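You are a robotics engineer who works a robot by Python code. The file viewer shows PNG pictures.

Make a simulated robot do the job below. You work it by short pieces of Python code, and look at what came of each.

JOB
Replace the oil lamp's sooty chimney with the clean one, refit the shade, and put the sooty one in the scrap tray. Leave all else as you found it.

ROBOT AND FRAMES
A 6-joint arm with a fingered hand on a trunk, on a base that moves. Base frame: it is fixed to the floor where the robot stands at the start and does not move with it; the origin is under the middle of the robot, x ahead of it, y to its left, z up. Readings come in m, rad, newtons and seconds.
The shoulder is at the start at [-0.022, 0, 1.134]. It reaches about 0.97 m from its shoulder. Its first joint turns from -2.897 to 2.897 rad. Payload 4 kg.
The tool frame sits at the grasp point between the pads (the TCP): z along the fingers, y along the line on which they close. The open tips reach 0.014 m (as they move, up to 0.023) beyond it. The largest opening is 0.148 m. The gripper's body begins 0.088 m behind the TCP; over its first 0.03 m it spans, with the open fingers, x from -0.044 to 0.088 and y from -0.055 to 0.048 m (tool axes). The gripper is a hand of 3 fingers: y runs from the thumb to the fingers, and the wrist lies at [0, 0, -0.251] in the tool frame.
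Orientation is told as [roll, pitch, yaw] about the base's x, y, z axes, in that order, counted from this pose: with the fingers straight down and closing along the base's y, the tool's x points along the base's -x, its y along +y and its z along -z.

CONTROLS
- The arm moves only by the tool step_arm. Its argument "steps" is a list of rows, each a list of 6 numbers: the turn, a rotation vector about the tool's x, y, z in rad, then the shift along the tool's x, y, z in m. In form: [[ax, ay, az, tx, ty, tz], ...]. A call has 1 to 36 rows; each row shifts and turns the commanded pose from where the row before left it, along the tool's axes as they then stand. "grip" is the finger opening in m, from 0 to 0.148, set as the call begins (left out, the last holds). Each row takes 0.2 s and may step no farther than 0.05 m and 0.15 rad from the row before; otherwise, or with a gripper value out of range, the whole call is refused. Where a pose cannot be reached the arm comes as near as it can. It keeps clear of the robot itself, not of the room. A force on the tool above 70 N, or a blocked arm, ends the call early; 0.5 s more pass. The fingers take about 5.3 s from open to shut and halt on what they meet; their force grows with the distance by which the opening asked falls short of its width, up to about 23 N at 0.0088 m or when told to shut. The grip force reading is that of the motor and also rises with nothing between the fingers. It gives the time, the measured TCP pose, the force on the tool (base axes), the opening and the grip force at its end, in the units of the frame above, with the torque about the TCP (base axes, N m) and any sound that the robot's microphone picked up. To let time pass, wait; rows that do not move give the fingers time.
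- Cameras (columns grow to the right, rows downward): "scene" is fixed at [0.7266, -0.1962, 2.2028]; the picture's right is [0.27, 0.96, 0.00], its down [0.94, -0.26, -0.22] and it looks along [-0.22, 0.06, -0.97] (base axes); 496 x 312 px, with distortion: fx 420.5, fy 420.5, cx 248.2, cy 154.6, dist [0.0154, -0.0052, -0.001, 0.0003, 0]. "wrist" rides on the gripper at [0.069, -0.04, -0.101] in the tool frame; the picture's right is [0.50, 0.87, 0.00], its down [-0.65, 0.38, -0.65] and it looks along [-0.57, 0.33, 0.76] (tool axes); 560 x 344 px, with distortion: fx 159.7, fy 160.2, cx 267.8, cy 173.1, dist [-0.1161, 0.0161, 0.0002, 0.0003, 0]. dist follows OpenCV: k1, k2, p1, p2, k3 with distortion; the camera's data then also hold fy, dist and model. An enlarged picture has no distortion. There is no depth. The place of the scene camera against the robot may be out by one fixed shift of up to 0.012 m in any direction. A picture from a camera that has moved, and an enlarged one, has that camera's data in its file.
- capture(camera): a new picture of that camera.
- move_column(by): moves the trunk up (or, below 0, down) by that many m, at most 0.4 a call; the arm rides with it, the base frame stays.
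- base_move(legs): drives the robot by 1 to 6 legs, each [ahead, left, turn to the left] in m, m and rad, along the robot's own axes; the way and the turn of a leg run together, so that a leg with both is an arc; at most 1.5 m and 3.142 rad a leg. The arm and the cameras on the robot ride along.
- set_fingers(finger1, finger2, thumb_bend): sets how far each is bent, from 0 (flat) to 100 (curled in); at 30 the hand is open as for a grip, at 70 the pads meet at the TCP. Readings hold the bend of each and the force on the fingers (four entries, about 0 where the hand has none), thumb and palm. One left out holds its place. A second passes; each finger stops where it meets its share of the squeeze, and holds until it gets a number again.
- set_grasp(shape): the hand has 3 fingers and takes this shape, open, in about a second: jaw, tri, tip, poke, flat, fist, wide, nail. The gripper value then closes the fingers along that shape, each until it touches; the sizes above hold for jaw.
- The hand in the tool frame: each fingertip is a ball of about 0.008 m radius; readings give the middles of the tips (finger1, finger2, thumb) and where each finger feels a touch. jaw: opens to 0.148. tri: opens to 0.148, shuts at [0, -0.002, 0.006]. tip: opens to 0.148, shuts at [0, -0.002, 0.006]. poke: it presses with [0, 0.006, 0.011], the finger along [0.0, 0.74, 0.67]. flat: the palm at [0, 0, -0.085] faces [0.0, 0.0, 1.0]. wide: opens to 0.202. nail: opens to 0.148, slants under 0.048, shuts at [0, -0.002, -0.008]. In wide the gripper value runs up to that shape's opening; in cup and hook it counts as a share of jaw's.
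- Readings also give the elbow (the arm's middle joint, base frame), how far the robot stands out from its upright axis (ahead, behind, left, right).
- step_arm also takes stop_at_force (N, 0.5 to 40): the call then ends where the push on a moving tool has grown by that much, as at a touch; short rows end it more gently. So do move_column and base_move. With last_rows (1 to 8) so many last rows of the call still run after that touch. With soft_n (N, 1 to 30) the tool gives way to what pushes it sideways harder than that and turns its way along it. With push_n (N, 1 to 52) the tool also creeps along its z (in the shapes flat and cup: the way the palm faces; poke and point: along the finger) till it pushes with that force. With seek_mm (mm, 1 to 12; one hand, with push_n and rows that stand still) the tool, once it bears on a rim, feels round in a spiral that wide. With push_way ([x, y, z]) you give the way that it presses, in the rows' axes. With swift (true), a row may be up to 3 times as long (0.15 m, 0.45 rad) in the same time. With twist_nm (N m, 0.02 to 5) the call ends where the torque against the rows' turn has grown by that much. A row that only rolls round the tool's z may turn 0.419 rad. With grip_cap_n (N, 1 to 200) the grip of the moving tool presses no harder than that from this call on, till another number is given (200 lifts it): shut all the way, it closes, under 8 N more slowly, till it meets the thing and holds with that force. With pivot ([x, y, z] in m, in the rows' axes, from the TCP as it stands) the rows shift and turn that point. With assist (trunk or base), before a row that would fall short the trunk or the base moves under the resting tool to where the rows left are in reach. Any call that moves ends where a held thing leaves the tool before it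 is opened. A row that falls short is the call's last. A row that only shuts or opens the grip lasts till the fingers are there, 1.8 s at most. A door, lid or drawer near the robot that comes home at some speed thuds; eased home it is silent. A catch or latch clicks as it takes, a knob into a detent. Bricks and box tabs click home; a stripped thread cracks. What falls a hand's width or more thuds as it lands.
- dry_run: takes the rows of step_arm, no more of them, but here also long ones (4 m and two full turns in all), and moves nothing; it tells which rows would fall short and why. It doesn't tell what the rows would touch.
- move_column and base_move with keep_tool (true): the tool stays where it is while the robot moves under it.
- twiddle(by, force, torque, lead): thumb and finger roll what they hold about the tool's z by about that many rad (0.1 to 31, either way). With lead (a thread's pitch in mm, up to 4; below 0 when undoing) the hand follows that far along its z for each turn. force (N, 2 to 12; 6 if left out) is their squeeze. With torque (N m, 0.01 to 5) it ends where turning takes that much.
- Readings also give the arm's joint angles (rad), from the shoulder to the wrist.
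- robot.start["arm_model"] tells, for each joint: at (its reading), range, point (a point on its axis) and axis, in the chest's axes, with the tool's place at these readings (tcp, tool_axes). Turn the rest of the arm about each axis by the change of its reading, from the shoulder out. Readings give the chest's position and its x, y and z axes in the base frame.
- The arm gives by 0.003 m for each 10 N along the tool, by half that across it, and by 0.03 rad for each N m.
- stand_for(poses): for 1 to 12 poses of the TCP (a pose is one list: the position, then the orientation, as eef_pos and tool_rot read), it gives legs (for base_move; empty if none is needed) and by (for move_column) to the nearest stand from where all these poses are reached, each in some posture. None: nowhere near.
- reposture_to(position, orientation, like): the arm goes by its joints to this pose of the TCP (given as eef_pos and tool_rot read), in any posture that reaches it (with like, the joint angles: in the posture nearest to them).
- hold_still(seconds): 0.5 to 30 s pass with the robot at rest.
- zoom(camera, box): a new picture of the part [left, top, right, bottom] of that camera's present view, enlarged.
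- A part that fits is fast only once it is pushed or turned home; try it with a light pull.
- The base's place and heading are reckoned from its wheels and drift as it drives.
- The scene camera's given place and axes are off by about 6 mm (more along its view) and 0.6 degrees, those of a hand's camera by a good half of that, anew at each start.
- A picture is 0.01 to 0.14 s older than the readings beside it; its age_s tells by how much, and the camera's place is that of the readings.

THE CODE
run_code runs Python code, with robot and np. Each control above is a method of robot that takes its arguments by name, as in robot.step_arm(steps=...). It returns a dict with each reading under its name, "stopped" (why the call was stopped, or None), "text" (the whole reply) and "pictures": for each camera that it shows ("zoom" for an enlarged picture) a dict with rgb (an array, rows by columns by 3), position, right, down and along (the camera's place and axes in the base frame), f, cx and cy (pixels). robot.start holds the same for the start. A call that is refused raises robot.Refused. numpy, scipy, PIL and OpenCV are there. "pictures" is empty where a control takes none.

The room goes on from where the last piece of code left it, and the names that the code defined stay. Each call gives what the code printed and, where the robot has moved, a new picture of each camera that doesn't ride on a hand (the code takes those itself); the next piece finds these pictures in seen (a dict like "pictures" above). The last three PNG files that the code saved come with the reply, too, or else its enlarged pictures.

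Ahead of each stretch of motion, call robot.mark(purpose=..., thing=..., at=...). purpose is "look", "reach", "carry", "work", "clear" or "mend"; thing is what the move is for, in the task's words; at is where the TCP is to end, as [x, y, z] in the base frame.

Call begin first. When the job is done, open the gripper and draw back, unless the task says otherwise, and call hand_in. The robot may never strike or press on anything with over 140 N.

Request:
begin()

```text
The code runs in /workdir/runs/start0.
t: 0.0
eef_pos: [0.1628, -0.245, 1.2021]
tool_rot: [-0.001, 0.001, 0.0]
force: [0.2, -0.4, -0.2]
moment: [0.01, 0.01, -0.04]
width: 0.1481
grip_force: 0.0
shape: jaw
bend: [30.0, 30.0, 30.0]
finger forces: [0.0, 0.1, 0.0, 0.1, 0.0, 0.0]
fingertips: [[0.0708, 0.041, 0.0058], [-0.071, 0.0402, 0.006], [0.0001, -0.0821, 0.0057]]
joint angles: [1.04, -0.265, 0.0, 2.039, 0.112, 1.307, -2.637]
elbow: [-0.0062, 0.0499, 1.5063]
trunk travel left (down, up): [-0.282, 0.035]
robot x, y, heading: [0.0007, -0.0031, 0.002]
stands out: [0.26, 0.272, 0.352, 0.336]
chest position: [-0.0508, -0.0003, 1.1381]
chest axes: [[0.9923, 0.0, -0.1239], [0.0, 1.0, 0.0], [0.1239, 0.0, 0.9923]]
at 0 s; pictures: scene
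```

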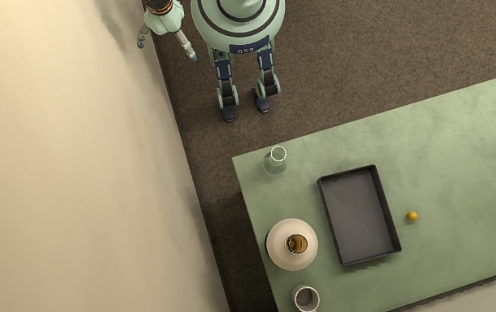

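```python
import pprint
s=robot.start
pprint.pprint({k:v for k,v in s.items() if k not in('pictures','text')})
print({k:{a:b for a,b in v.items() if a!='rgb'} for k,v in s['pictures'].items()})
z1=robot.zoom(camera='scene',box=[230,130,330,193])
z2=robot.zoom(camera='scene',box=[240,205,350,280])
z3=robot.zoom(camera='scene',box=[200,125,496,312])
print(z1['text'])
```

```text
{'arm_model': {'at': [1.04091,
                      -0.26616,
                      0.0,
                      2.0382,
                      0.11135,
                      1.30778,
                      -2.63772],
               'axis': [[0.0, 0.0, -1.0],
                        [0.8629, 0.5054, 0.0],
                        [0.0, 0.0, 0.0],
                        [0.8629, 0.5054, 0.0],
                        [0.4952, -0.8455, -0.1999],
                        [0.8688, 0.4831, 0.1088],
                        [0.1243, -0.0001, -0.9922]],
               'point': [[0.03, 0.0, -0.1675],
                         [0.03, 0.0, 0.0],
                         [0.0151, 0.0255, 0.1084],
                         [-0.0012, 0.0533, 0.3712],
                         [0.0574, -0.0467, 0.3864],
                         [0.1738, -0.2454, 0.3394],
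                         [0.1825, -0.2454, 0.2699]],
               'range': [[-2.86234, 2.86234],
                         [-1.46608, 2.05949],
                         [0.0, 0.0],
                         [0.03491, 2.56563],
                         [-2.86234, 2.86234],
                         [-2.00713, 2.00713],
                         [-3.00197, 3.00197]],
               'slides': [False, False, False, False, False, False, False],
               'tcp': [0.2049, -0.2454, 0.0907],
               'tool_axes': [[-0.9922, -0.0003, -0.1243],
                             [-0.0003, 1.0, -0.0001],
                             [0.1243, -0.0001, -0.9922]]},
 'bend': [30.0, 30.0, 30.0],
 'chest axes': [[0.9923, 0.0, -0.1239], [0.0, 1.0, 0.0], [0.1239, 0.0, 0.9923]],
 'chest position': [-0.0508, -0.0003, 1.1381],
 'eef_pos': [0.1628, -0.245, 1.2021],
 'elbow': [-0.0062, 0.0499, 1.5063],
 'finger forces': [0.0, 0.1, 0.0, 0.1, 0.0, 0.0],
 'fingertips': [[0.0708, 0.041, 0.0058],
                [-0.071, 0.0402, 0.006],
                [0.0001, -0.0821, 0.0057]],
 'force': [0.2, -0.4, -0.2],
 'grip_force': 0.0,
 'joint angles': [1.04, -0.265, 0.0, 2.039, 0.112, 1.307, -2.637],
 'moment': [0.01, 0.01, -0.04],
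 'robot x, y, heading': [0.0007, -0.0031, 0.002],
 'shape': 'jaw',
 'stands out': [0.26, 0.272, 0.352, 0.336],
 'stopped': None,
 't': 0.0,
 'tool_rot': [-0.001, 0.001, 0.0],
 'trunk travel left (down, up)': [-0.282, 0.035],
 'width': 0.1481}
{'scene': {'position': array([ 0.7266, -0.1962,  2.2028]), 'right': array([0.2679, 0.9634, 0.    ]), 'down': array([ 0.9389, -0.2611, -0.2243]), 'along': array([-0.2161,  0.0601, -0.9745]), 'f': 420.5, 'cx': 248.2, 'cy': 154.6, 'fy': 420.5, 'dist': array([ 0.0154, -0.0052, -0.001 ,  0.0003,  0.    ]), 'model': 'radial', 'age_s': 0.106}, 'wrist': {'position': array([ 0.093 , -0.2862,  1.3004]), 'right': array([-5.003e-01,  8.659e-01, -6.000e-04]), 'down': array([0.6553, 0.379 , 0.6535]), 'along': array([ 0.5661,  0.3265, -0.7569]), 'f': 159.7, 'cx': 267.8, 'cy': 173.1, 'fy': 160.2, 'dist': array([-0.1161,  0.0161,  0.0002,  0.0003,  0.    ]), 'model': 'radial', 'age_s': 0.098}}
4.94 times; it has an f, cx and cy of its own
at 0 s; pictures: 002_zoom.png, 003_zoom.png, 004_zoom.png
```

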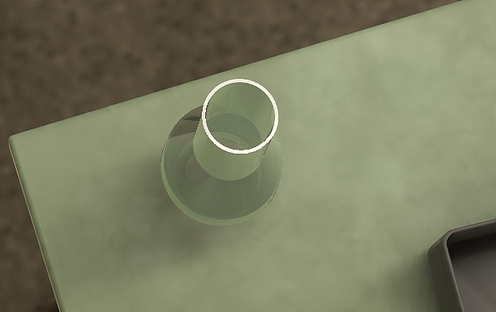

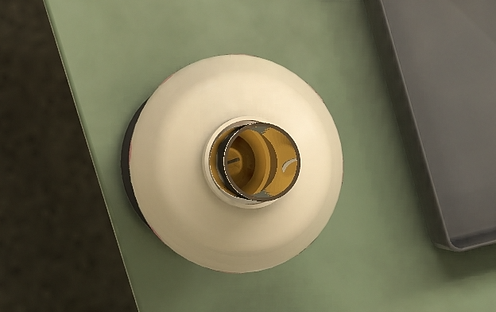

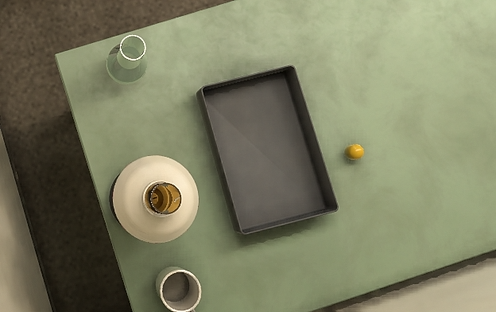

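```python
from PIL import Image
import cv2
def save(p,name,sc=1):
    im=Image.fromarray(np.asarray(p['rgb']).astype(np.uint8))
    if sc!=1: im=im.resize((int(im.width*sc),int(im.height*sc)),Image.LANCZOS)
    im.save(name)
w=robot.capture(camera='wrist'); W0=w['pictures']['wrist']
save(W0,'w0.png',2)
S0=robot.capture(camera='scene')['pictures']['scene']
save(S0,'s0.png',2.5)
print({k:v for k,v in z1['pictures']['zoom'].items() if k!='rgb'})
```

```text
{'position': array([ 0.7266, -0.1962,  2.2028]), 'right': array([0.2679, 0.9634, 0.    ]), 'down': array([ 0.9389, -0.2611, -0.2243]), 'along': array([-0.2161,  0.0601, -0.9745]), 'f': 2079.1, 'cx': 90.7, 'cy': 121.6, 'age_s': 0.106}
at 0 s; pictures: w0.png, s0.png
```

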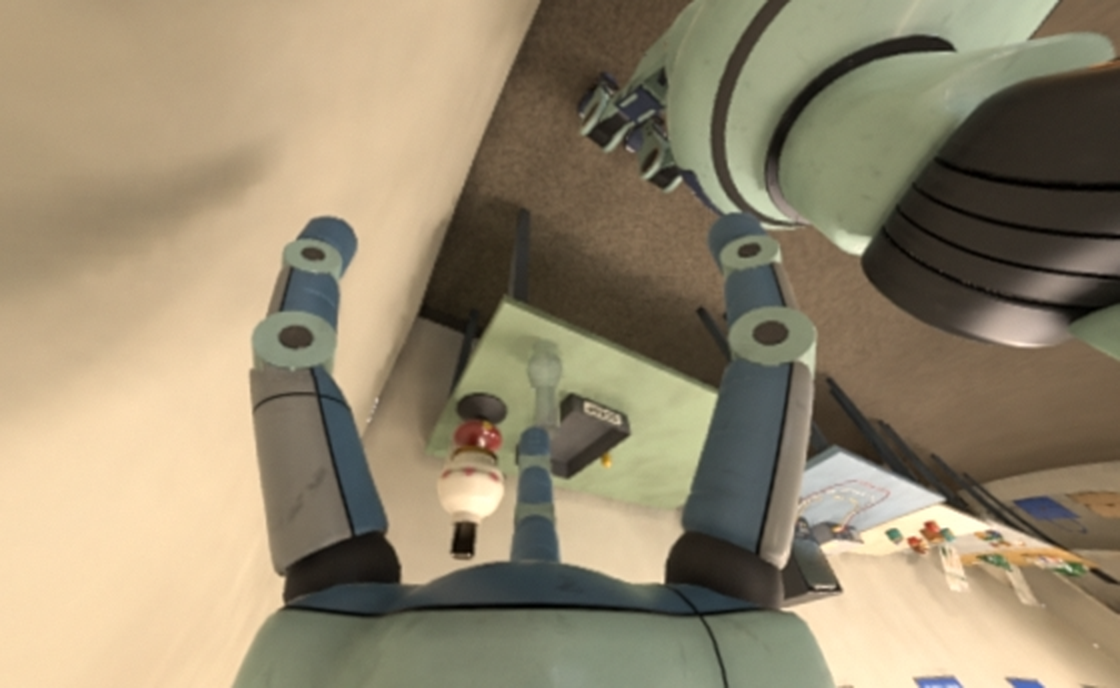

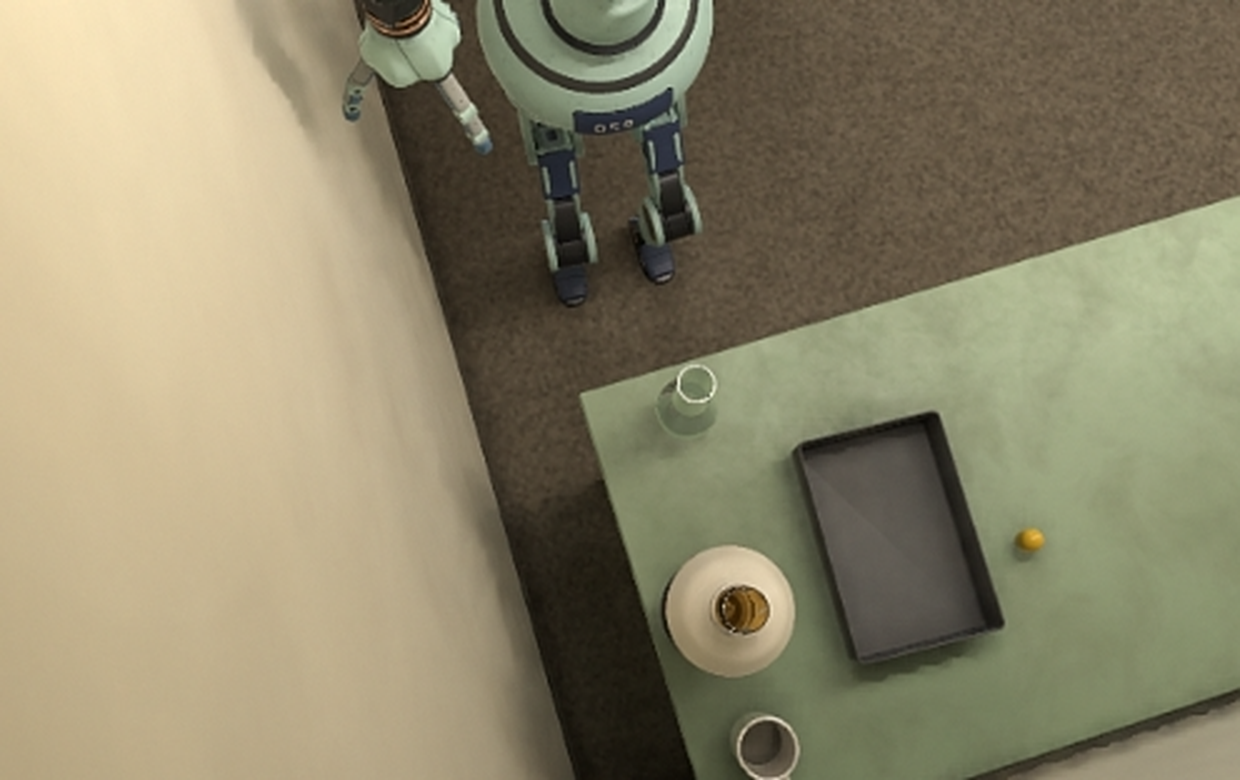

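```python
def zoom(cam,box,name,sc=2):
    p=robot.zoom(camera=cam,box=box)['pictures']['zoom']; save(p,name,sc); print(name,p['rgb'].shape,{k:v for k,v in p.items() if k!='rgb'}); return p
Wl=zoom('wrist',[160,190,310,282],'a.png')
Wc=zoom('wrist',[220,140,350,220],'b.png')
```

```text
a.png (344, 560, 3) {'position': array([ 0.093 , -0.2862,  1.3004]), 'right': array([-5.003e-01,  8.659e-01, -6.000e-04]), 'down': array([0.6553, 0.379 , 0.6535]), 'along': array([ 0.5661,  0.3265, -0.7569]), 'f': 520.1, 'cx': 404.7, 'cy': -55.1, 'age_s': 0.098}
b.png (344, 560, 3) {'position': array([ 0.093 , -0.2862,  1.3004]), 'right': array([-5.003e-01,  8.659e-01, -6.000e-04]), 'down': array([0.6553, 0.379 , 0.6535]), 'along': array([ 0.5661,  0.3265, -0.7569]), 'f': 660.7, 'cx': 203.5, 'cy': 141.8, 'age_s': 0.098}
at 0 s; pictures: a.png, b.png
```

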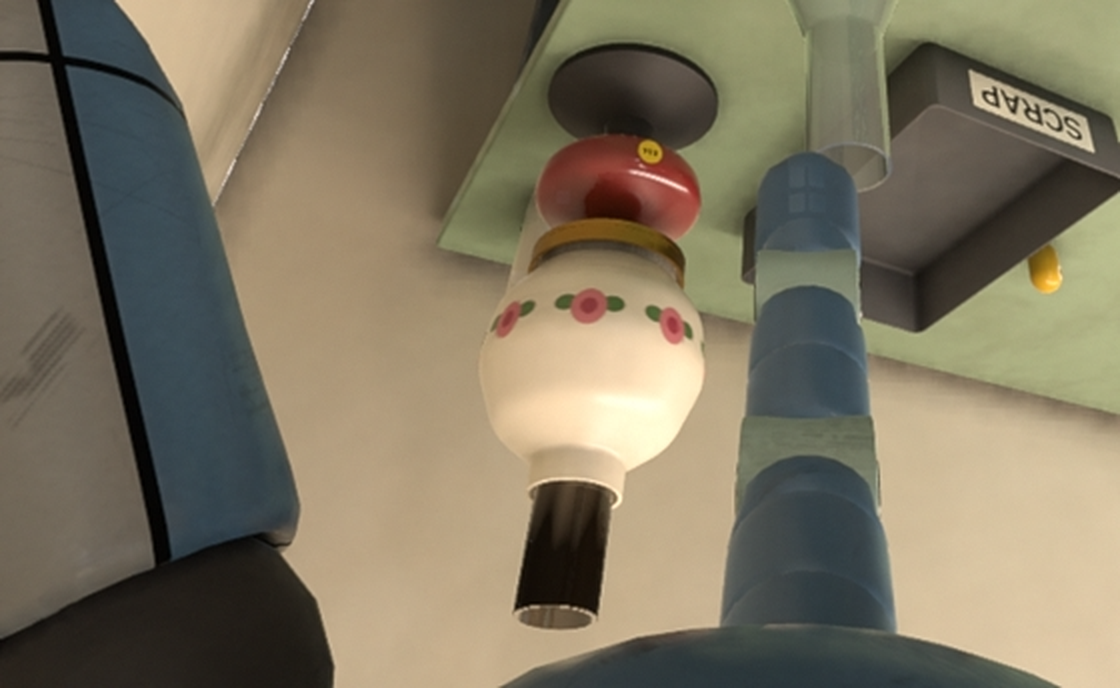

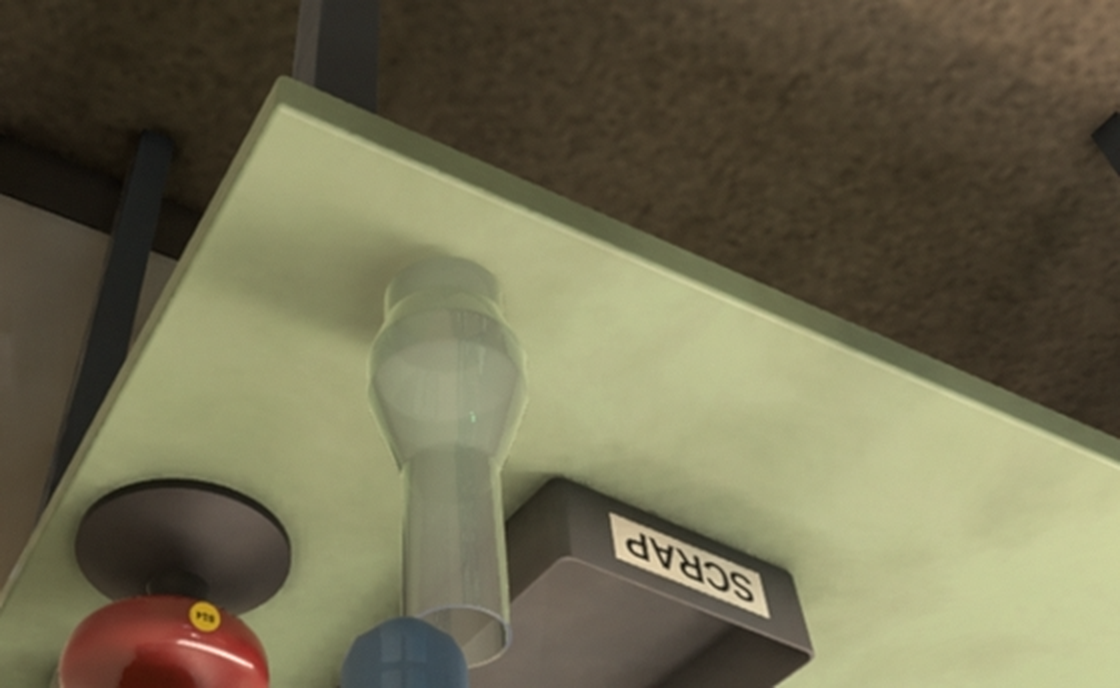

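```python
def ray(p,u,v):
    f=p['f']; fy=p.get('fy',f)
    if p.get('dist') is not None:
        K=np.array([[f,0,p['cx']],[0,fy,p['cy']],[0,0,1.]])
        x,y=cv2.undistortPointsIter(np.array([[[u,v]]],float),K,np.array(p['dist'],float),None,None,(3,100,1e-9))[0,0]
    else: x,y=(u-p['cx'])/f,(v-p['cy'])/fy
    d=x*np.array(p['right'])+y*np.array(p['down'])+np.array(p['along'])
    return np.array(p['position'],float),d/np.linalg.norm(d)
def proj(p,X):
    X=np.atleast_2d(X)-np.array(p['position'])
    c=np.stack([X@p['right'],X@p['down'],X@p['along']],1)
    f=p['f']; fy=p.get('fy',f)
    K=np.array([[f,0,p['cx']],[0,fy,p['cy']],[0,0,1.]])
    d=np.array(p['dist'],float) if p.get('dist') is not None else np.zeros(5)
    return cv2.projectPoints(c,np.zeros(3),np.zeros(3),K,d)[0][:,0]
def tri(*obs):
    A=np.zeros((3,3));b=np.zeros(3);R=[]
    for p,u,v in obs:
        o,d=ray(p,u,v);M=np.eye(3)-np.outer(d,d);A+=M;b+=M@o;R.append((o,M))
    X=np.linalg.solve(A,b)
    return X.round(4),[round(float(np.linalg.norm(M@(X-o))),4) for o,M in R]
def onz(p,u,v,z):
    o,d=ray(p,u,v);return (o+d*(z-o[2])/d[2]).round(4)
Z1=z1['pictures']['zoom'];Z2=z2['pictures']['zoom'];Z3=z3['pictures']['zoom']
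print('sooty top',tri((Wl,278,308),(Z2,262,161)))
print('clean top',tri((Wc,231.5,318),(Z1,240,116)))
print('corner',tri((Wc,141,51.5),(Z1,10,137)))
print('tray near right top',tri((Wc,570/2,556/2),(Z3,197,89)))
print('tray near left top',tri((Wc,813/2,655/2),(Z3,294,65)))
print('tray far left top',tri((Wl,920/2,331/2),(Z3,339,210)))
print('shade neck top',tri((Wl,576/2,495/2),(Z2,249,162)))
print('ball',tri((Wl,1045/2,275/2),(Z3,355,152)))
Z4=zoom('scene',[255,215,339,268],'a.png')
Z5=zoom('scene',[234,132,318,185],'b.png')
```

```text
sooty top (array([ 0.7423, -0.0707,  1.1301]), [0.0, 0.0])
clean top (array([ 0.4786, -0.0356,  0.988 ]), [0.0016, 0.0016])
corner (array([ 0.4091, -0.1679,  0.7892]), [0.0018, 0.0018])
tray near right top (array([0.5615, 0.0851, 0.8451]), [0.0028, 0.0028])
tray near left top (array([0.5705, 0.2795, 0.8405]), [0.0044, 0.0044])
tray far left top (array([0.8559, 0.2729, 0.8376]), [0.0002, 0.0002])
shade neck top (array([ 0.7413, -0.0711,  1.07  ]), [0.0007, 0.0007])
ball (array([0.7625, 0.3531, 0.8045]), [0.0008, 0.0008])
a.png (312, 496, 3) {'position': array([ 0.7266, -0.1962,  2.2028]), 'right': array([0.2679, 0.9634, 0.    ]), 'down': array([ 0.9389, -0.2611, -0.2243]), 'along': array([-0.2161,  0.0601, -0.9745]), 'f': 2470.7, 'cx': -38.7, 'cy': -354.6, 'age_s': 0.106}
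b.png (312, 496, 3) {'position': array([ 0.7266, -0.1962,  2.2028]), 'right': array([0.2679, 0.9634, 0.    ]), 'down': array([ 0.9389, -0.2611, -0.2243]), 'along': array([-0.2161,  0.0601, -0.9745]), 'f': 2474.5, 'cx': 84.5, 'cy': 132.7, 'age_s': 0.106}
at 0 s; pictures: a.png, b.png
```

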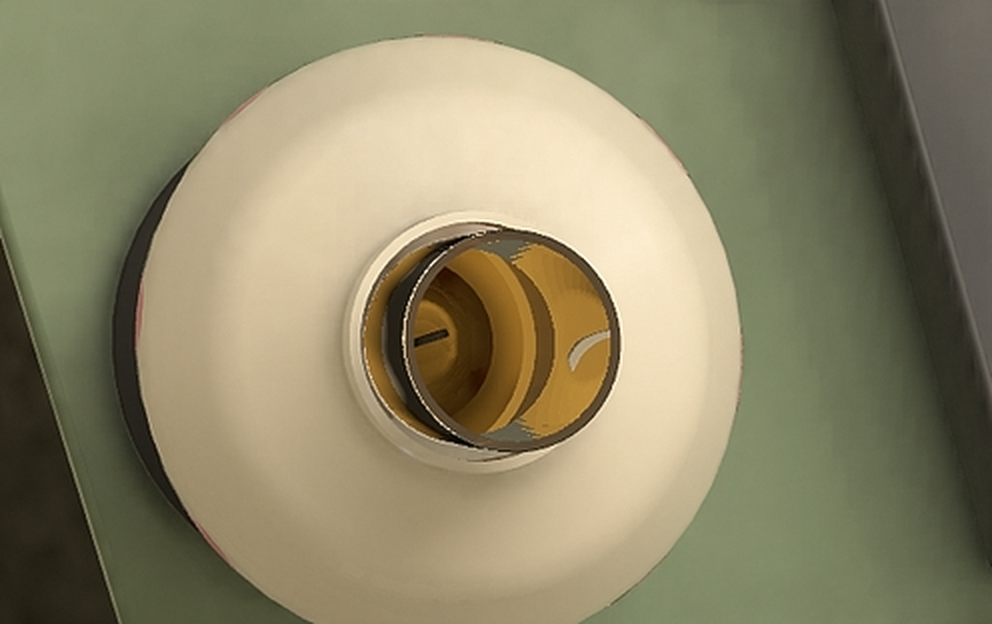

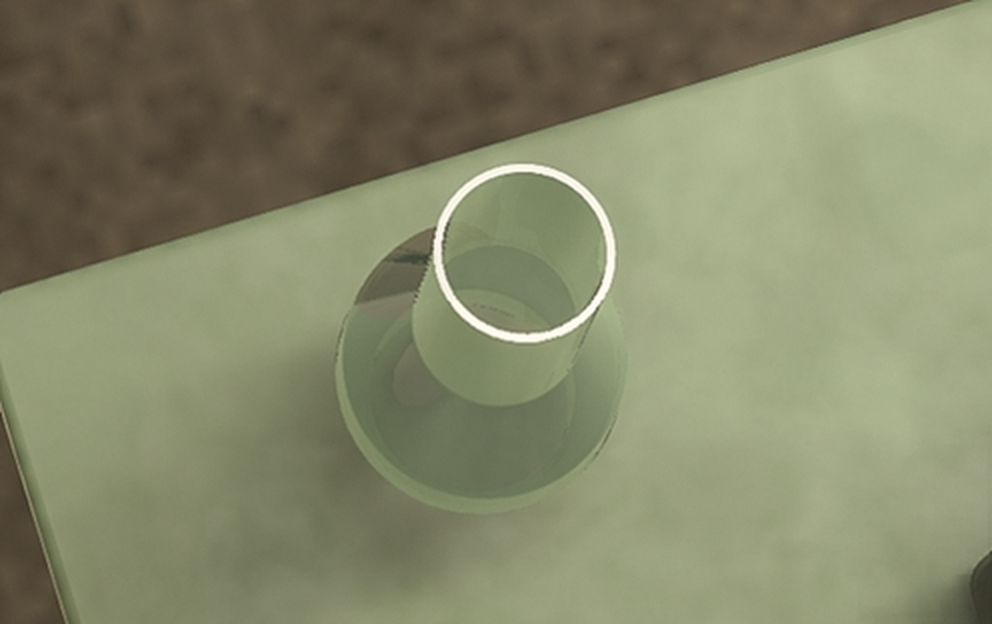

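```python
def side(p,c,zr,half=0.1,res=0.0005,name='side.png'):
    # rectify picture on the vertical plane through the axis c, facing the camera
    o=np.array(p['position']);n=np.array([c[0]-o[0],c[1]-o[1],0]);n/=np.linalg.norm(n);r=np.array([n[1],-n[0],0])
    us=np.arange(-half,half,res);zs=np.arange(zr[1],zr[0],-res)
    U,Zz=np.meshgrid(us,zs)
    X=np.array([c[0],c[1],0])+U[...,None]*r+Zz[...,None]*np.array([0,0,1.])
    uv=proj(p,X.reshape(-1,3)).reshape(U.shape+(2,)).astype(np.float32)
    im=cv2.remap(np.asarray(p['rgb']).astype(np.uint8),uv[...,0],uv[...,1],cv2.INTER_CUBIC).copy()
    for z in np.arange(np.ceil(zr[0]*100)/100,zr[1],0.01):
        y=int((zr[1]-z)/res);cv2.line(im,(0,y),(10,y),(255,0,0),1);cv2.putText(im,'%.2f'%z,(12,y+4),0,0.35,(255,0,0),1)
    for u in np.arange(-half,half,0.01):
        x=int(round((u+half)/res));cv2.line(im,(x,0),(x,16 if abs(u)<1e-6 else 6),(255,0,0),1)
    Image.fromarray(im).save(name);return im
Wl2=robot.zoom(camera='wrist',box=[165,192,315,284])['pictures']['zoom']
a=side(Wl2,(0.742,-0.071),(0.74,1.16));b=side(Wc,(0.4786,-0.0356),(0.72,1.14))
Image.fromarray(np.hstack([a[:840],b[:840]])).save('side.png')
print('wall',onz(S0,230,311,0),onz(S0,160,70,0))
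print('table',onz(S0,232,158,.79),onz(S0,495,79,.79),onz(S0,277,311,.79),onz(S0,495,275,.79))
print('feet',onz(S0,228,121,0.02),onz(S0,263,112,0.02))
print('cup',onz(S0,306,298,0.89))
Zr=zoom('scene',[120,0,330,132],'b.png')
for z in (1.06,1.24,1.28):
    r=robot.stand_for(poses=[[0.742,-0.071,z,0,0,0],[0.479,-0.036,0.96,0,0,0],[0.49,0.17,0.91,0,0,0],[0.7,0.18,0.96,0,0,0]]);print(z,r['text'])
```

```text
wall [ 0.979  -0.3599  0.    ] [-0.3653 -0.4077  0.    ]
table [ 0.4099 -0.166   0.79  ] [0.383  0.8149 0.79  ] [ 0.9284 -0.1576  0.79  ] [1.0097 0.5492 0.79  ]
feet [ 0.033  -0.1171  0.02  ] [0.0346 0.08   0.02  ]
cup [ 0.9022 -0.0671  0.89  ]
b.png (312, 496, 3) {'position': array([ 0.7266, -0.1962,  2.2028]), 'right': array([0.2679, 0.9634, 0.    ]), 'down': array([ 0.9389, -0.2611, -0.2243]), 'along': array([-0.2161,  0.0601, -0.9745]), 'f': 994.3, 'cx': 302.7, 'cy': 364.5, 'age_s': 0.106}
1.06 legs: [[0.225, 0.075, 0.0]]
by: 0.0
1.24 legs: [[0.225, 0.075, 0.0]]
by: 0.0
1.28 legs: [[0.225, 0.075, 0.0]]
by: 0.0
at 0 s; pictures: scene, side.png, b.png
```

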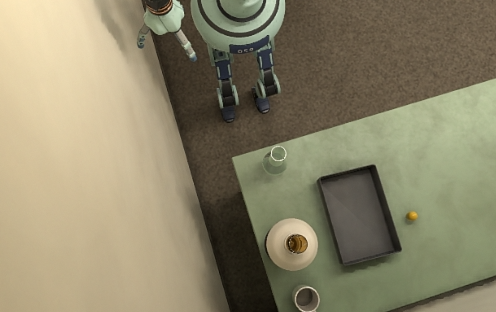

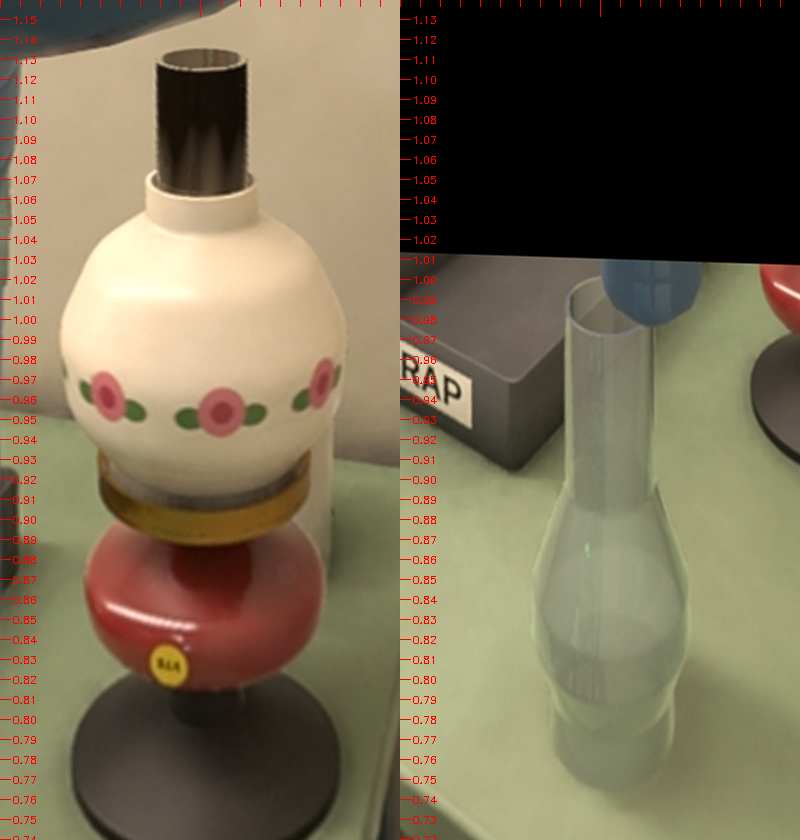

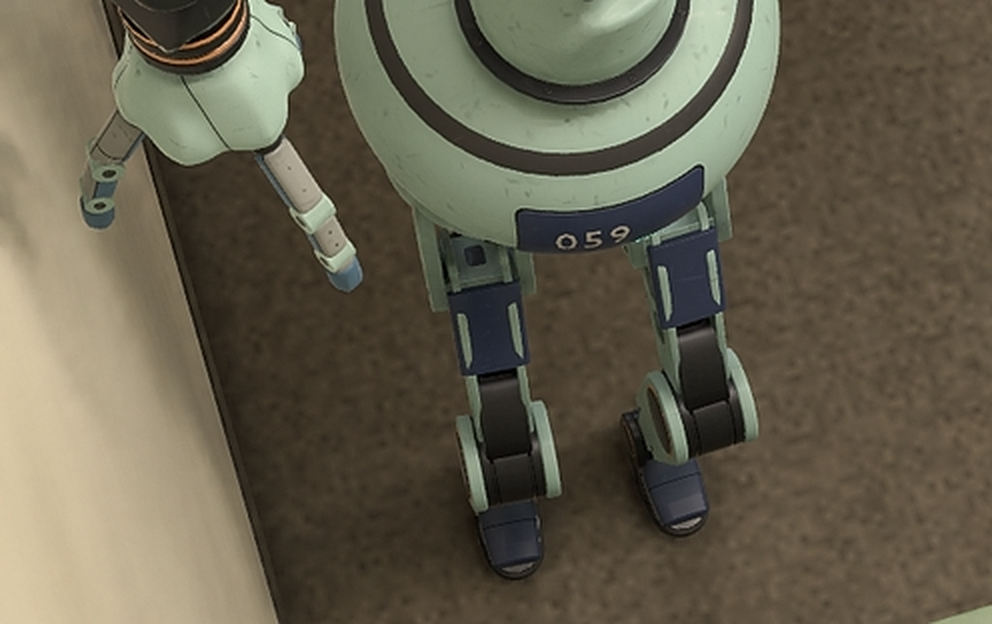

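```python
Wk=zoom('wrist',[200,20,420,155],'a.png')
Wt=zoom('wrist',[190,90,450,250],'b.png')
print('leg foot',onz(W0,523/2,212/2,0), 'other leg',onz(W0,700/2,310/2,0),'far leg',onz(W0,473/2,313/2,0))
print('right knee',tri((W0,606/2,135/2),(Zr,510/2,465/2)),'left knee',tri((W0,662/2,175/2),(Zr,708/2,415/2)))
print('belly',tri((W0,700/2,197/2),(Zr,610/2,250/2)))
```

```text
a.png (344, 560, 3) {'position': array([ 0.093 , -0.2862,  1.3004]), 'right': array([-5.003e-01,  8.659e-01, -6.000e-04]), 'down': array([0.6553, 0.379 , 0.6535]), 'along': array([ 0.5661,  0.3265, -0.7569]), 'f': 318.1, 'cx': 168.9, 'cy': 379.9, 'age_s': 0.098}
b.png (344, 560, 3) {'position': array([ 0.093 , -0.2862,  1.3004]), 'right': array([-5.003e-01,  8.659e-01, -6.000e-04]), 'down': array([0.6553, 0.379 , 0.6535]), 'along': array([ 0.5661,  0.3265, -0.7569]), 'f': 281.6, 'cx': 156.4, 'cy': 179.0, 'age_s': 0.098}
leg foot [ 0.4767 -0.1239  0.    ] other leg [0.4414 0.8727 0.    ] far leg [ 1.0332 -0.1029 -0.    ]
right knee (array([ 0.0859, -0.1092,  0.4897]), [0.0011, 0.0011]) left knee (array([0.0787, 0.0786, 0.4521]), [0.0082, 0.0082])
belly (array([ 0.0749, -0.0148,  0.8324]), [0.007, 0.007])
at 0 s; pictures: a.png, b.png
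```

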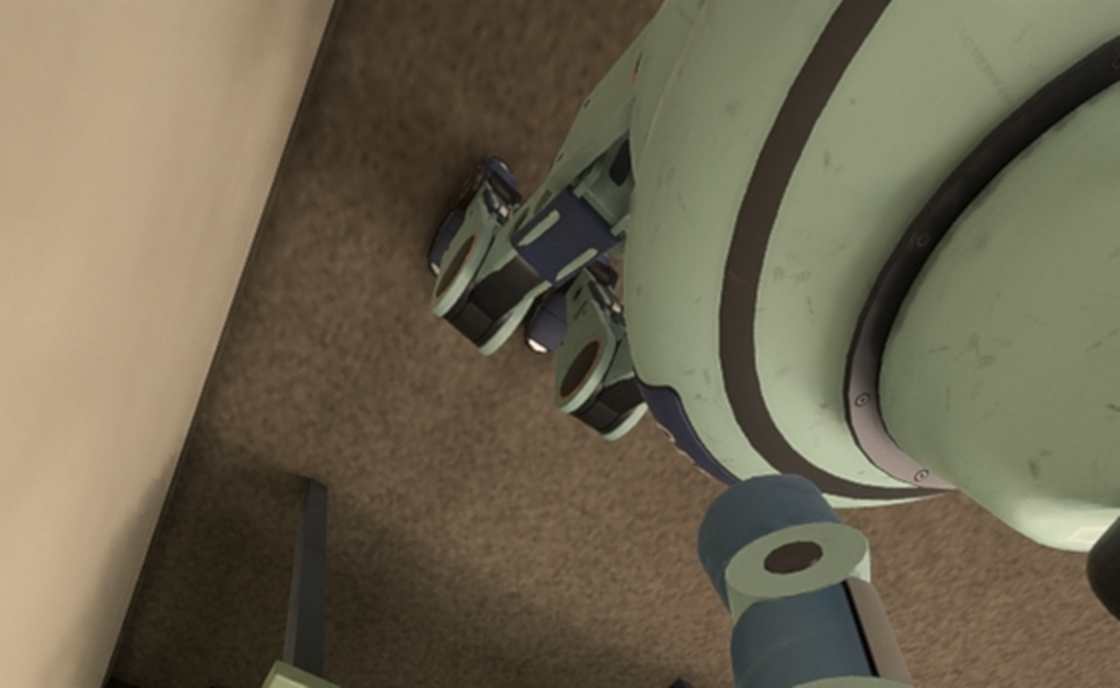

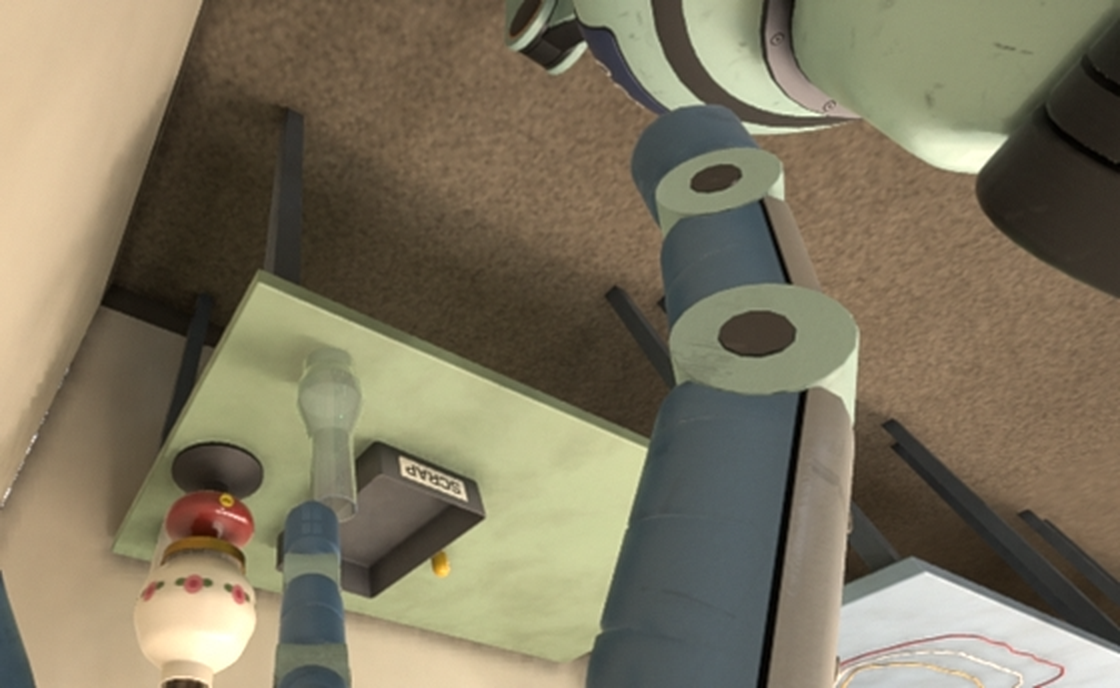

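```python
robot.mark(purpose='reach',thing='shade',at=[0.742,-0.071,1.076])
r=robot.base_move(legs=[[0.23,0.075,0.0]])
print(r['text'])
W1=robot.capture(camera='wrist')['pictures']['wrist'];save(W1,'w.png',2)
```

```text
t: 2.1
eef_pos: [0.388, -0.1738, 1.2008]
tool_rot: [0.001, -0.001, -0.01]
force: [-0.6, -0.4, -0.8]
moment: [-0.02, 0.0, 0.01]
width: 0.1481
grip_force: 0.0
shape: jaw
bend: [30.0, 30.0, 30.0]
finger forces: [0.0, 0.0, 0.0, 0.1, 0.0, 0.0]
fingertips: [[0.0708, 0.041, 0.0058], [-0.071, 0.0402, 0.006], [0.0001, -0.0821, 0.0057]]
joint angles: [1.04, -0.267, 0.0, 2.039, 0.112, 1.307, -2.637]
elbow: [0.219, 0.126, 1.5045]
trunk travel left (down, up): [-0.282, 0.035]
robot x, y, heading: [0.2279, 0.071, -0.012]
stands out: [0.26, 0.272, 0.353, 0.336]
chest position: [0.1744, 0.0729, 1.1373]
chest axes: [[0.9922, -0.0106, -0.1245], [0.0106, 0.9999, -0.0003], [0.1245, -0.0011, 0.9922]]
at 2 s; pictures: scene, w.png
```

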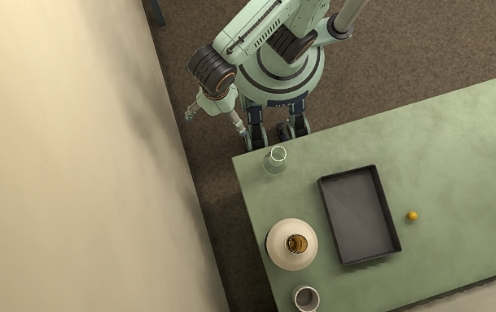

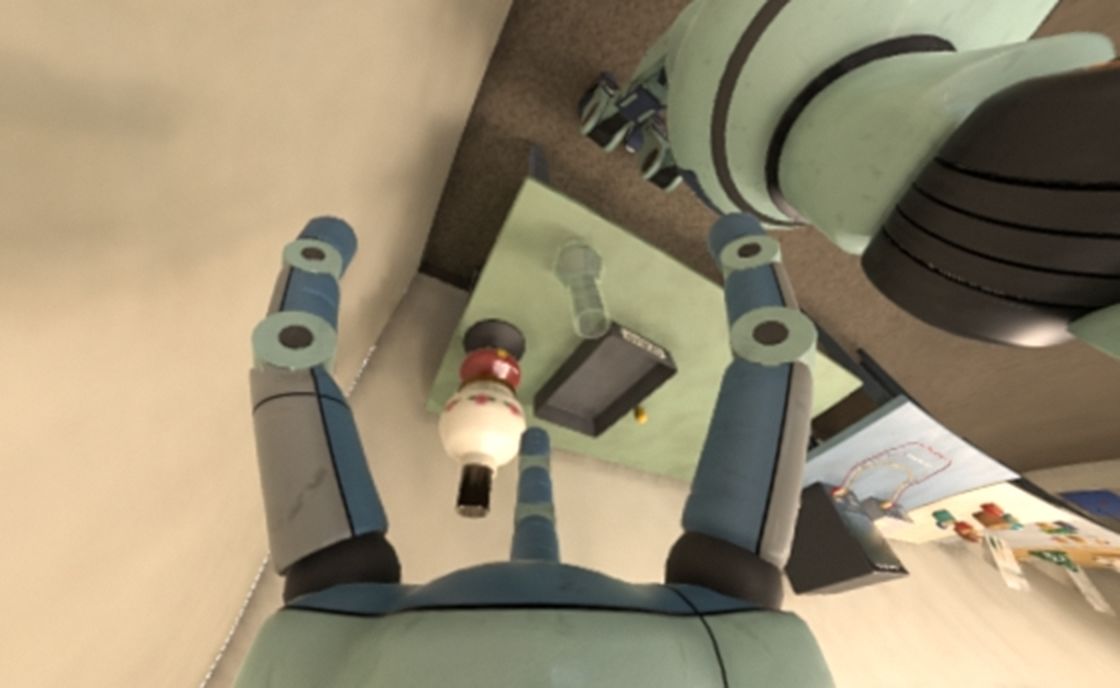

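```python
from scipy.spatial.transform import Rotation as Rot
R0=np.diag([-1.,1,-1])
def Rof(rpy): return Rot.from_euler('xyz',rpy).as_matrix()@R0
last=r
cmdP=np.array(r['eef_pos']);cmdR=Rof(r['tool_rot'])
def rows_for(pts,Rs,P=None,R=None):
    P=cmdP.copy() if P is None else P.copy();R=cmdR.copy() if R is None else R.copy();rows=[]
    for p,Rn in zip(pts,Rs):
        rows.append(list(Rot.from_matrix(R.T@Rn).as_rotvec())+list(R.T@(np.array(p)-P)));P=np.array(p,float);R=Rn
    return [[float(x) for x in q] for q in rows]
pts=[[0.742,-0.071,1.19],[0.742,-0.071,1.076],[0.742,-0.071,1.30],[0.6,0.2,1.28],[0.51,0.37,1.05],[0.51,0.37,0.93],[0.51,0.37,1.05],[0.742,-0.071,1.19],[0.7,0.18,1.1],[0.7,0.18,0.97],[0.7,0.18,1.1],[0.479,-0.036,1.05],[0.479,-0.036,0.97]]
print(robot.dry_run(steps=rows_for(pts,[R0]*len(pts)))['text'])
W1l=zoom('wrist',[150,155,330,265],'a.png')
W1c=zoom('wrist',[240,112,340,173],'b.png')
W1n=zoom('wrist',[190,205,284,263],'c.png')
```

```text
every row is in reach
fingertips at the last pose, as now bent (base frame): [[0.407, 0.004, 0.965], [0.549, 0.004, 0.965], [0.478, -0.119, 0.965]]
a.png (344, 560, 3) {'position': array([ 0.318 , -0.2144,  1.3025]), 'right': array([-4.911e-01,  8.711e-01, -3.000e-04]), 'down': array([0.6592, 0.3719, 0.6535]), 'along': array([ 0.5694,  0.3208, -0.7569]), 'f': 449.6, 'cx': 373.0, 'cy': 54.5, 'age_s': 0.079}
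b.png (344, 560, 3) {'position': array([ 0.318 , -0.2144,  1.3025]), 'right': array([-4.911e-01,  8.711e-01, -3.000e-04]), 'down': array([0.6592, 0.3719, 0.6535]), 'along': array([ 0.5694,  0.3208, -0.7569]), 'f': 862.7, 'cx': 153.3, 'cy': 343.7, 'age_s': 0.079}
c.png (344, 560, 3) {'position': array([ 0.318 , -0.2144,  1.3025]), 'right': array([-4.911e-01,  8.711e-01, -3.000e-04]), 'down': array([0.6592, 0.3719, 0.6535]), 'along': array([ 0.5694,  0.3208, -0.7569]), 'f': 856.8, 'cx': 458.6, 'cy': -171.6, 'age_s': 0.079}
at 2 s; pictures: scene, a.png, b.png, c.png
```

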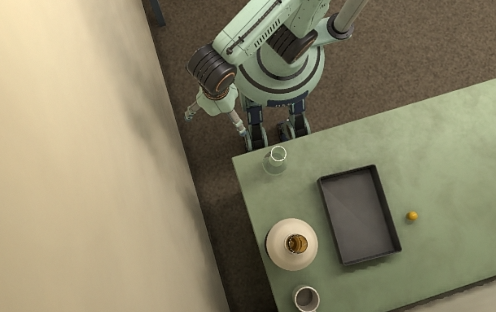

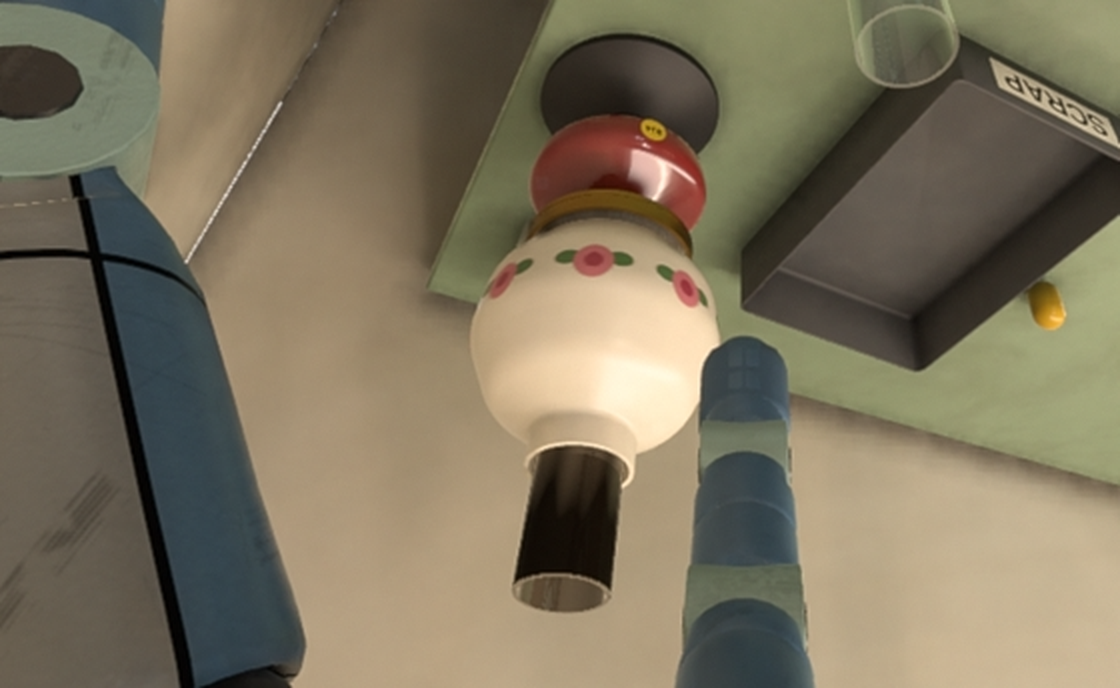

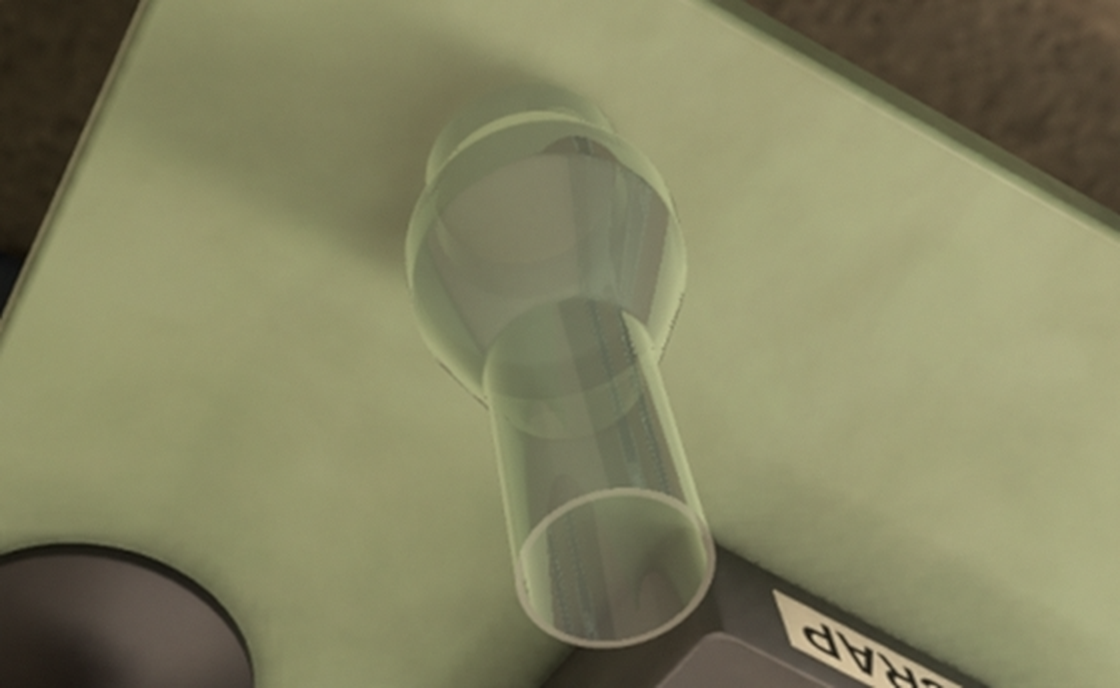

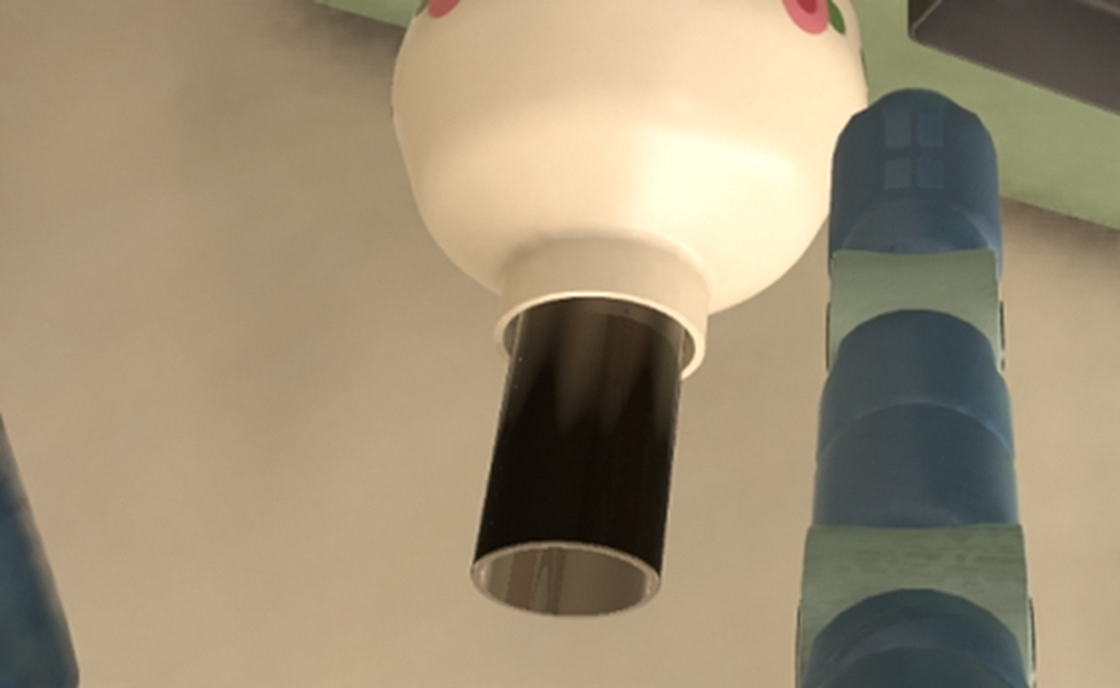

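```python
print('sooty top',tri((W1n,566/2,579/2),(Z4,511/2,340/2)),'neck',tri((W1n,600/2,342/2),(Z4,480/2,342/2)),'clean',tri((W1c,615/2,568/2),(Z5,525/2,253/2)))
def path(way,vmax=0.04,acc=0.012,rad=0.05,P=None,vend=0.0):
    # polyline with rounded corners, eased speed; vmax, acc in m per row
    W=[cmdP.copy() if P is None else np.array(P,float)]+[np.array(w,float) for w in way]
    rads=rad if isinstance(rad,(list,tuple)) else [rad]*len(W)
    D=[W[0]]
    for i in range(1,len(W)-1):
        a,b,c=W[i-1],W[i],W[i+1];la,lc=np.linalg.norm(b-a),np.linalg.norm(c-b)
        q=rads[i-1]; qa,qc=(q if isinstance(q,tuple) else (q,q))
        ra=min(qa,la*(0.5 if i>1 else 1));rc=min(qc,lc*(0.5 if i<len(W)-2 else 1))
        p0=b+(a-b)*ra/la;p2=b+(c-b)*rc/lc
        for t in np.linspace(0,1,20):D.append((1-t)**2*p0+2*t*(1-t)*b+t*t*p2)
    D.append(W[-1]);D=np.array(D);S=np.r_[0,np.cumsum(np.linalg.norm(np.diff(D,axis=0),axis=1))];L=S[-1]
    ss=np.linspace(0,L,800);sm=(ss[1:]+ss[:-1])/2
    v=np.minimum(vmax,np.minimum(np.sqrt(2*acc*sm),np.sqrt(vend**2+2*acc*(L-sm))))
    T=np.r_[0,np.cumsum(np.diff(ss)/v)];n=max(1,int(np.ceil(T[-1])))
    sk=np.interp(np.arange(1,n+1)*T[-1]/n,T,ss)
    return np.stack([np.interp(sk,S,D[:,k]) for k in range(3)],1),sk/L
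def show(r):
    print({k:r.get(k) for k in ('t','stopped','eef_pos','tool_rot','force','moment','width','grip_force','finger forces','fingertips')})
def go(way,R=None,vmax=0.04,acc=0.012,rad=0.05,still=0,full=False,**kw):
    global cmdP,cmdR,last
    pts,fr=path(way,vmax,acc,rad)
    R=cmdR if R is None else R
    rv=Rot.from_matrix(cmdR.T@R).as_rotvec()
    Rs=[cmdR@Rot.from_rotvec(rv*f).as_matrix() for f in fr]
    rows=rows_for(pts,Rs)+[[0.]*6]*still
    r=robot.step_arm(steps=rows,**kw);last=r
    if r['stopped']: cmdP=np.array(r['eef_pos']);cmdR=Rof(r['tool_rot'])
    else: cmdP=pts[-1].copy();cmdR=R
    print(len(rows),'rows; cmd',cmdP.round(4))
    print(r['text']) if full else show(r)
    return r
robot.mark(purpose='reach',thing='shade',at=[0.742,-0.071,1.076])
r=go([[0.742,-0.071,1.168]],R=R0,grip=0.095,full=True)
W2=robot.capture(camera='wrist')['pictures']['wrist'];save(W2,'w.png',2)
W2n=zoom('wrist',[178,62,358,172],'a.png')
```

```text
sooty top (array([ 0.7426, -0.072 ,  1.1346]), [0.0005, 0.0005]) neck (array([ 0.7421, -0.0721,  1.075 ]), [0.0008, 0.0008]) clean (array([ 0.4823, -0.0389,  0.9974]), [0.0042, 0.0042])
13 rows; cmd [ 0.742 -0.071  1.168]
t: 5.2
eef_pos: [0.7405, -0.0714, 1.1687]
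tool_rot: [-0.004, 0.0, -0.002]
force: [0.0, 0.2, 0.8]
moment: [0.0, 0.01, -0.03]
width: 0.0963
grip_force: 0.0
shape: jaw
bend: [44.0, 44.0, 45.0]
finger forces: [0.1, 0.1, 0.0, 0.1, 0.0, 0.1]
fingertips: [[0.0477, 0.0277, 0.0058], [-0.0471, 0.0284, 0.0059], [-0.0001, -0.0552, 0.0055]]
joint angles: [0.271, 0.365, 0.0, 1.274, 0.028, 1.381, -1.854]
elbow: [0.4083, 0.0266, 1.446]
joints allow a turn about the tool's z of: [4.712, -1.047]
trunk travel left (down, up): [-0.282, 0.035]
robot x, y, heading: [0.2282, 0.0711, -0.012]
stands out: [0.589, 0.272, 0.352, 0.26]
chest position: [0.174, 0.0727, 1.1372]
chest axes: [[0.9923, -0.0105, -0.1238], [0.0106, 0.9999, 0.0], [0.1238, -0.0013, 0.9923]]
a.png (344, 560, 3) {'position': array([ 0.671 , -0.1114,  1.2697]), 'right': array([-0.4987,  0.8668, -0.0048]), 'down': array([0.6557, 0.3808, 0.652 ]), 'along': array([ 0.5669,  0.3219, -0.7583]), 'f': 447.8, 'cx': 279.6, 'cy': 345.8, 'age_s': 0.077}
at 5 s; pictures: scene, w.png, a.png
```

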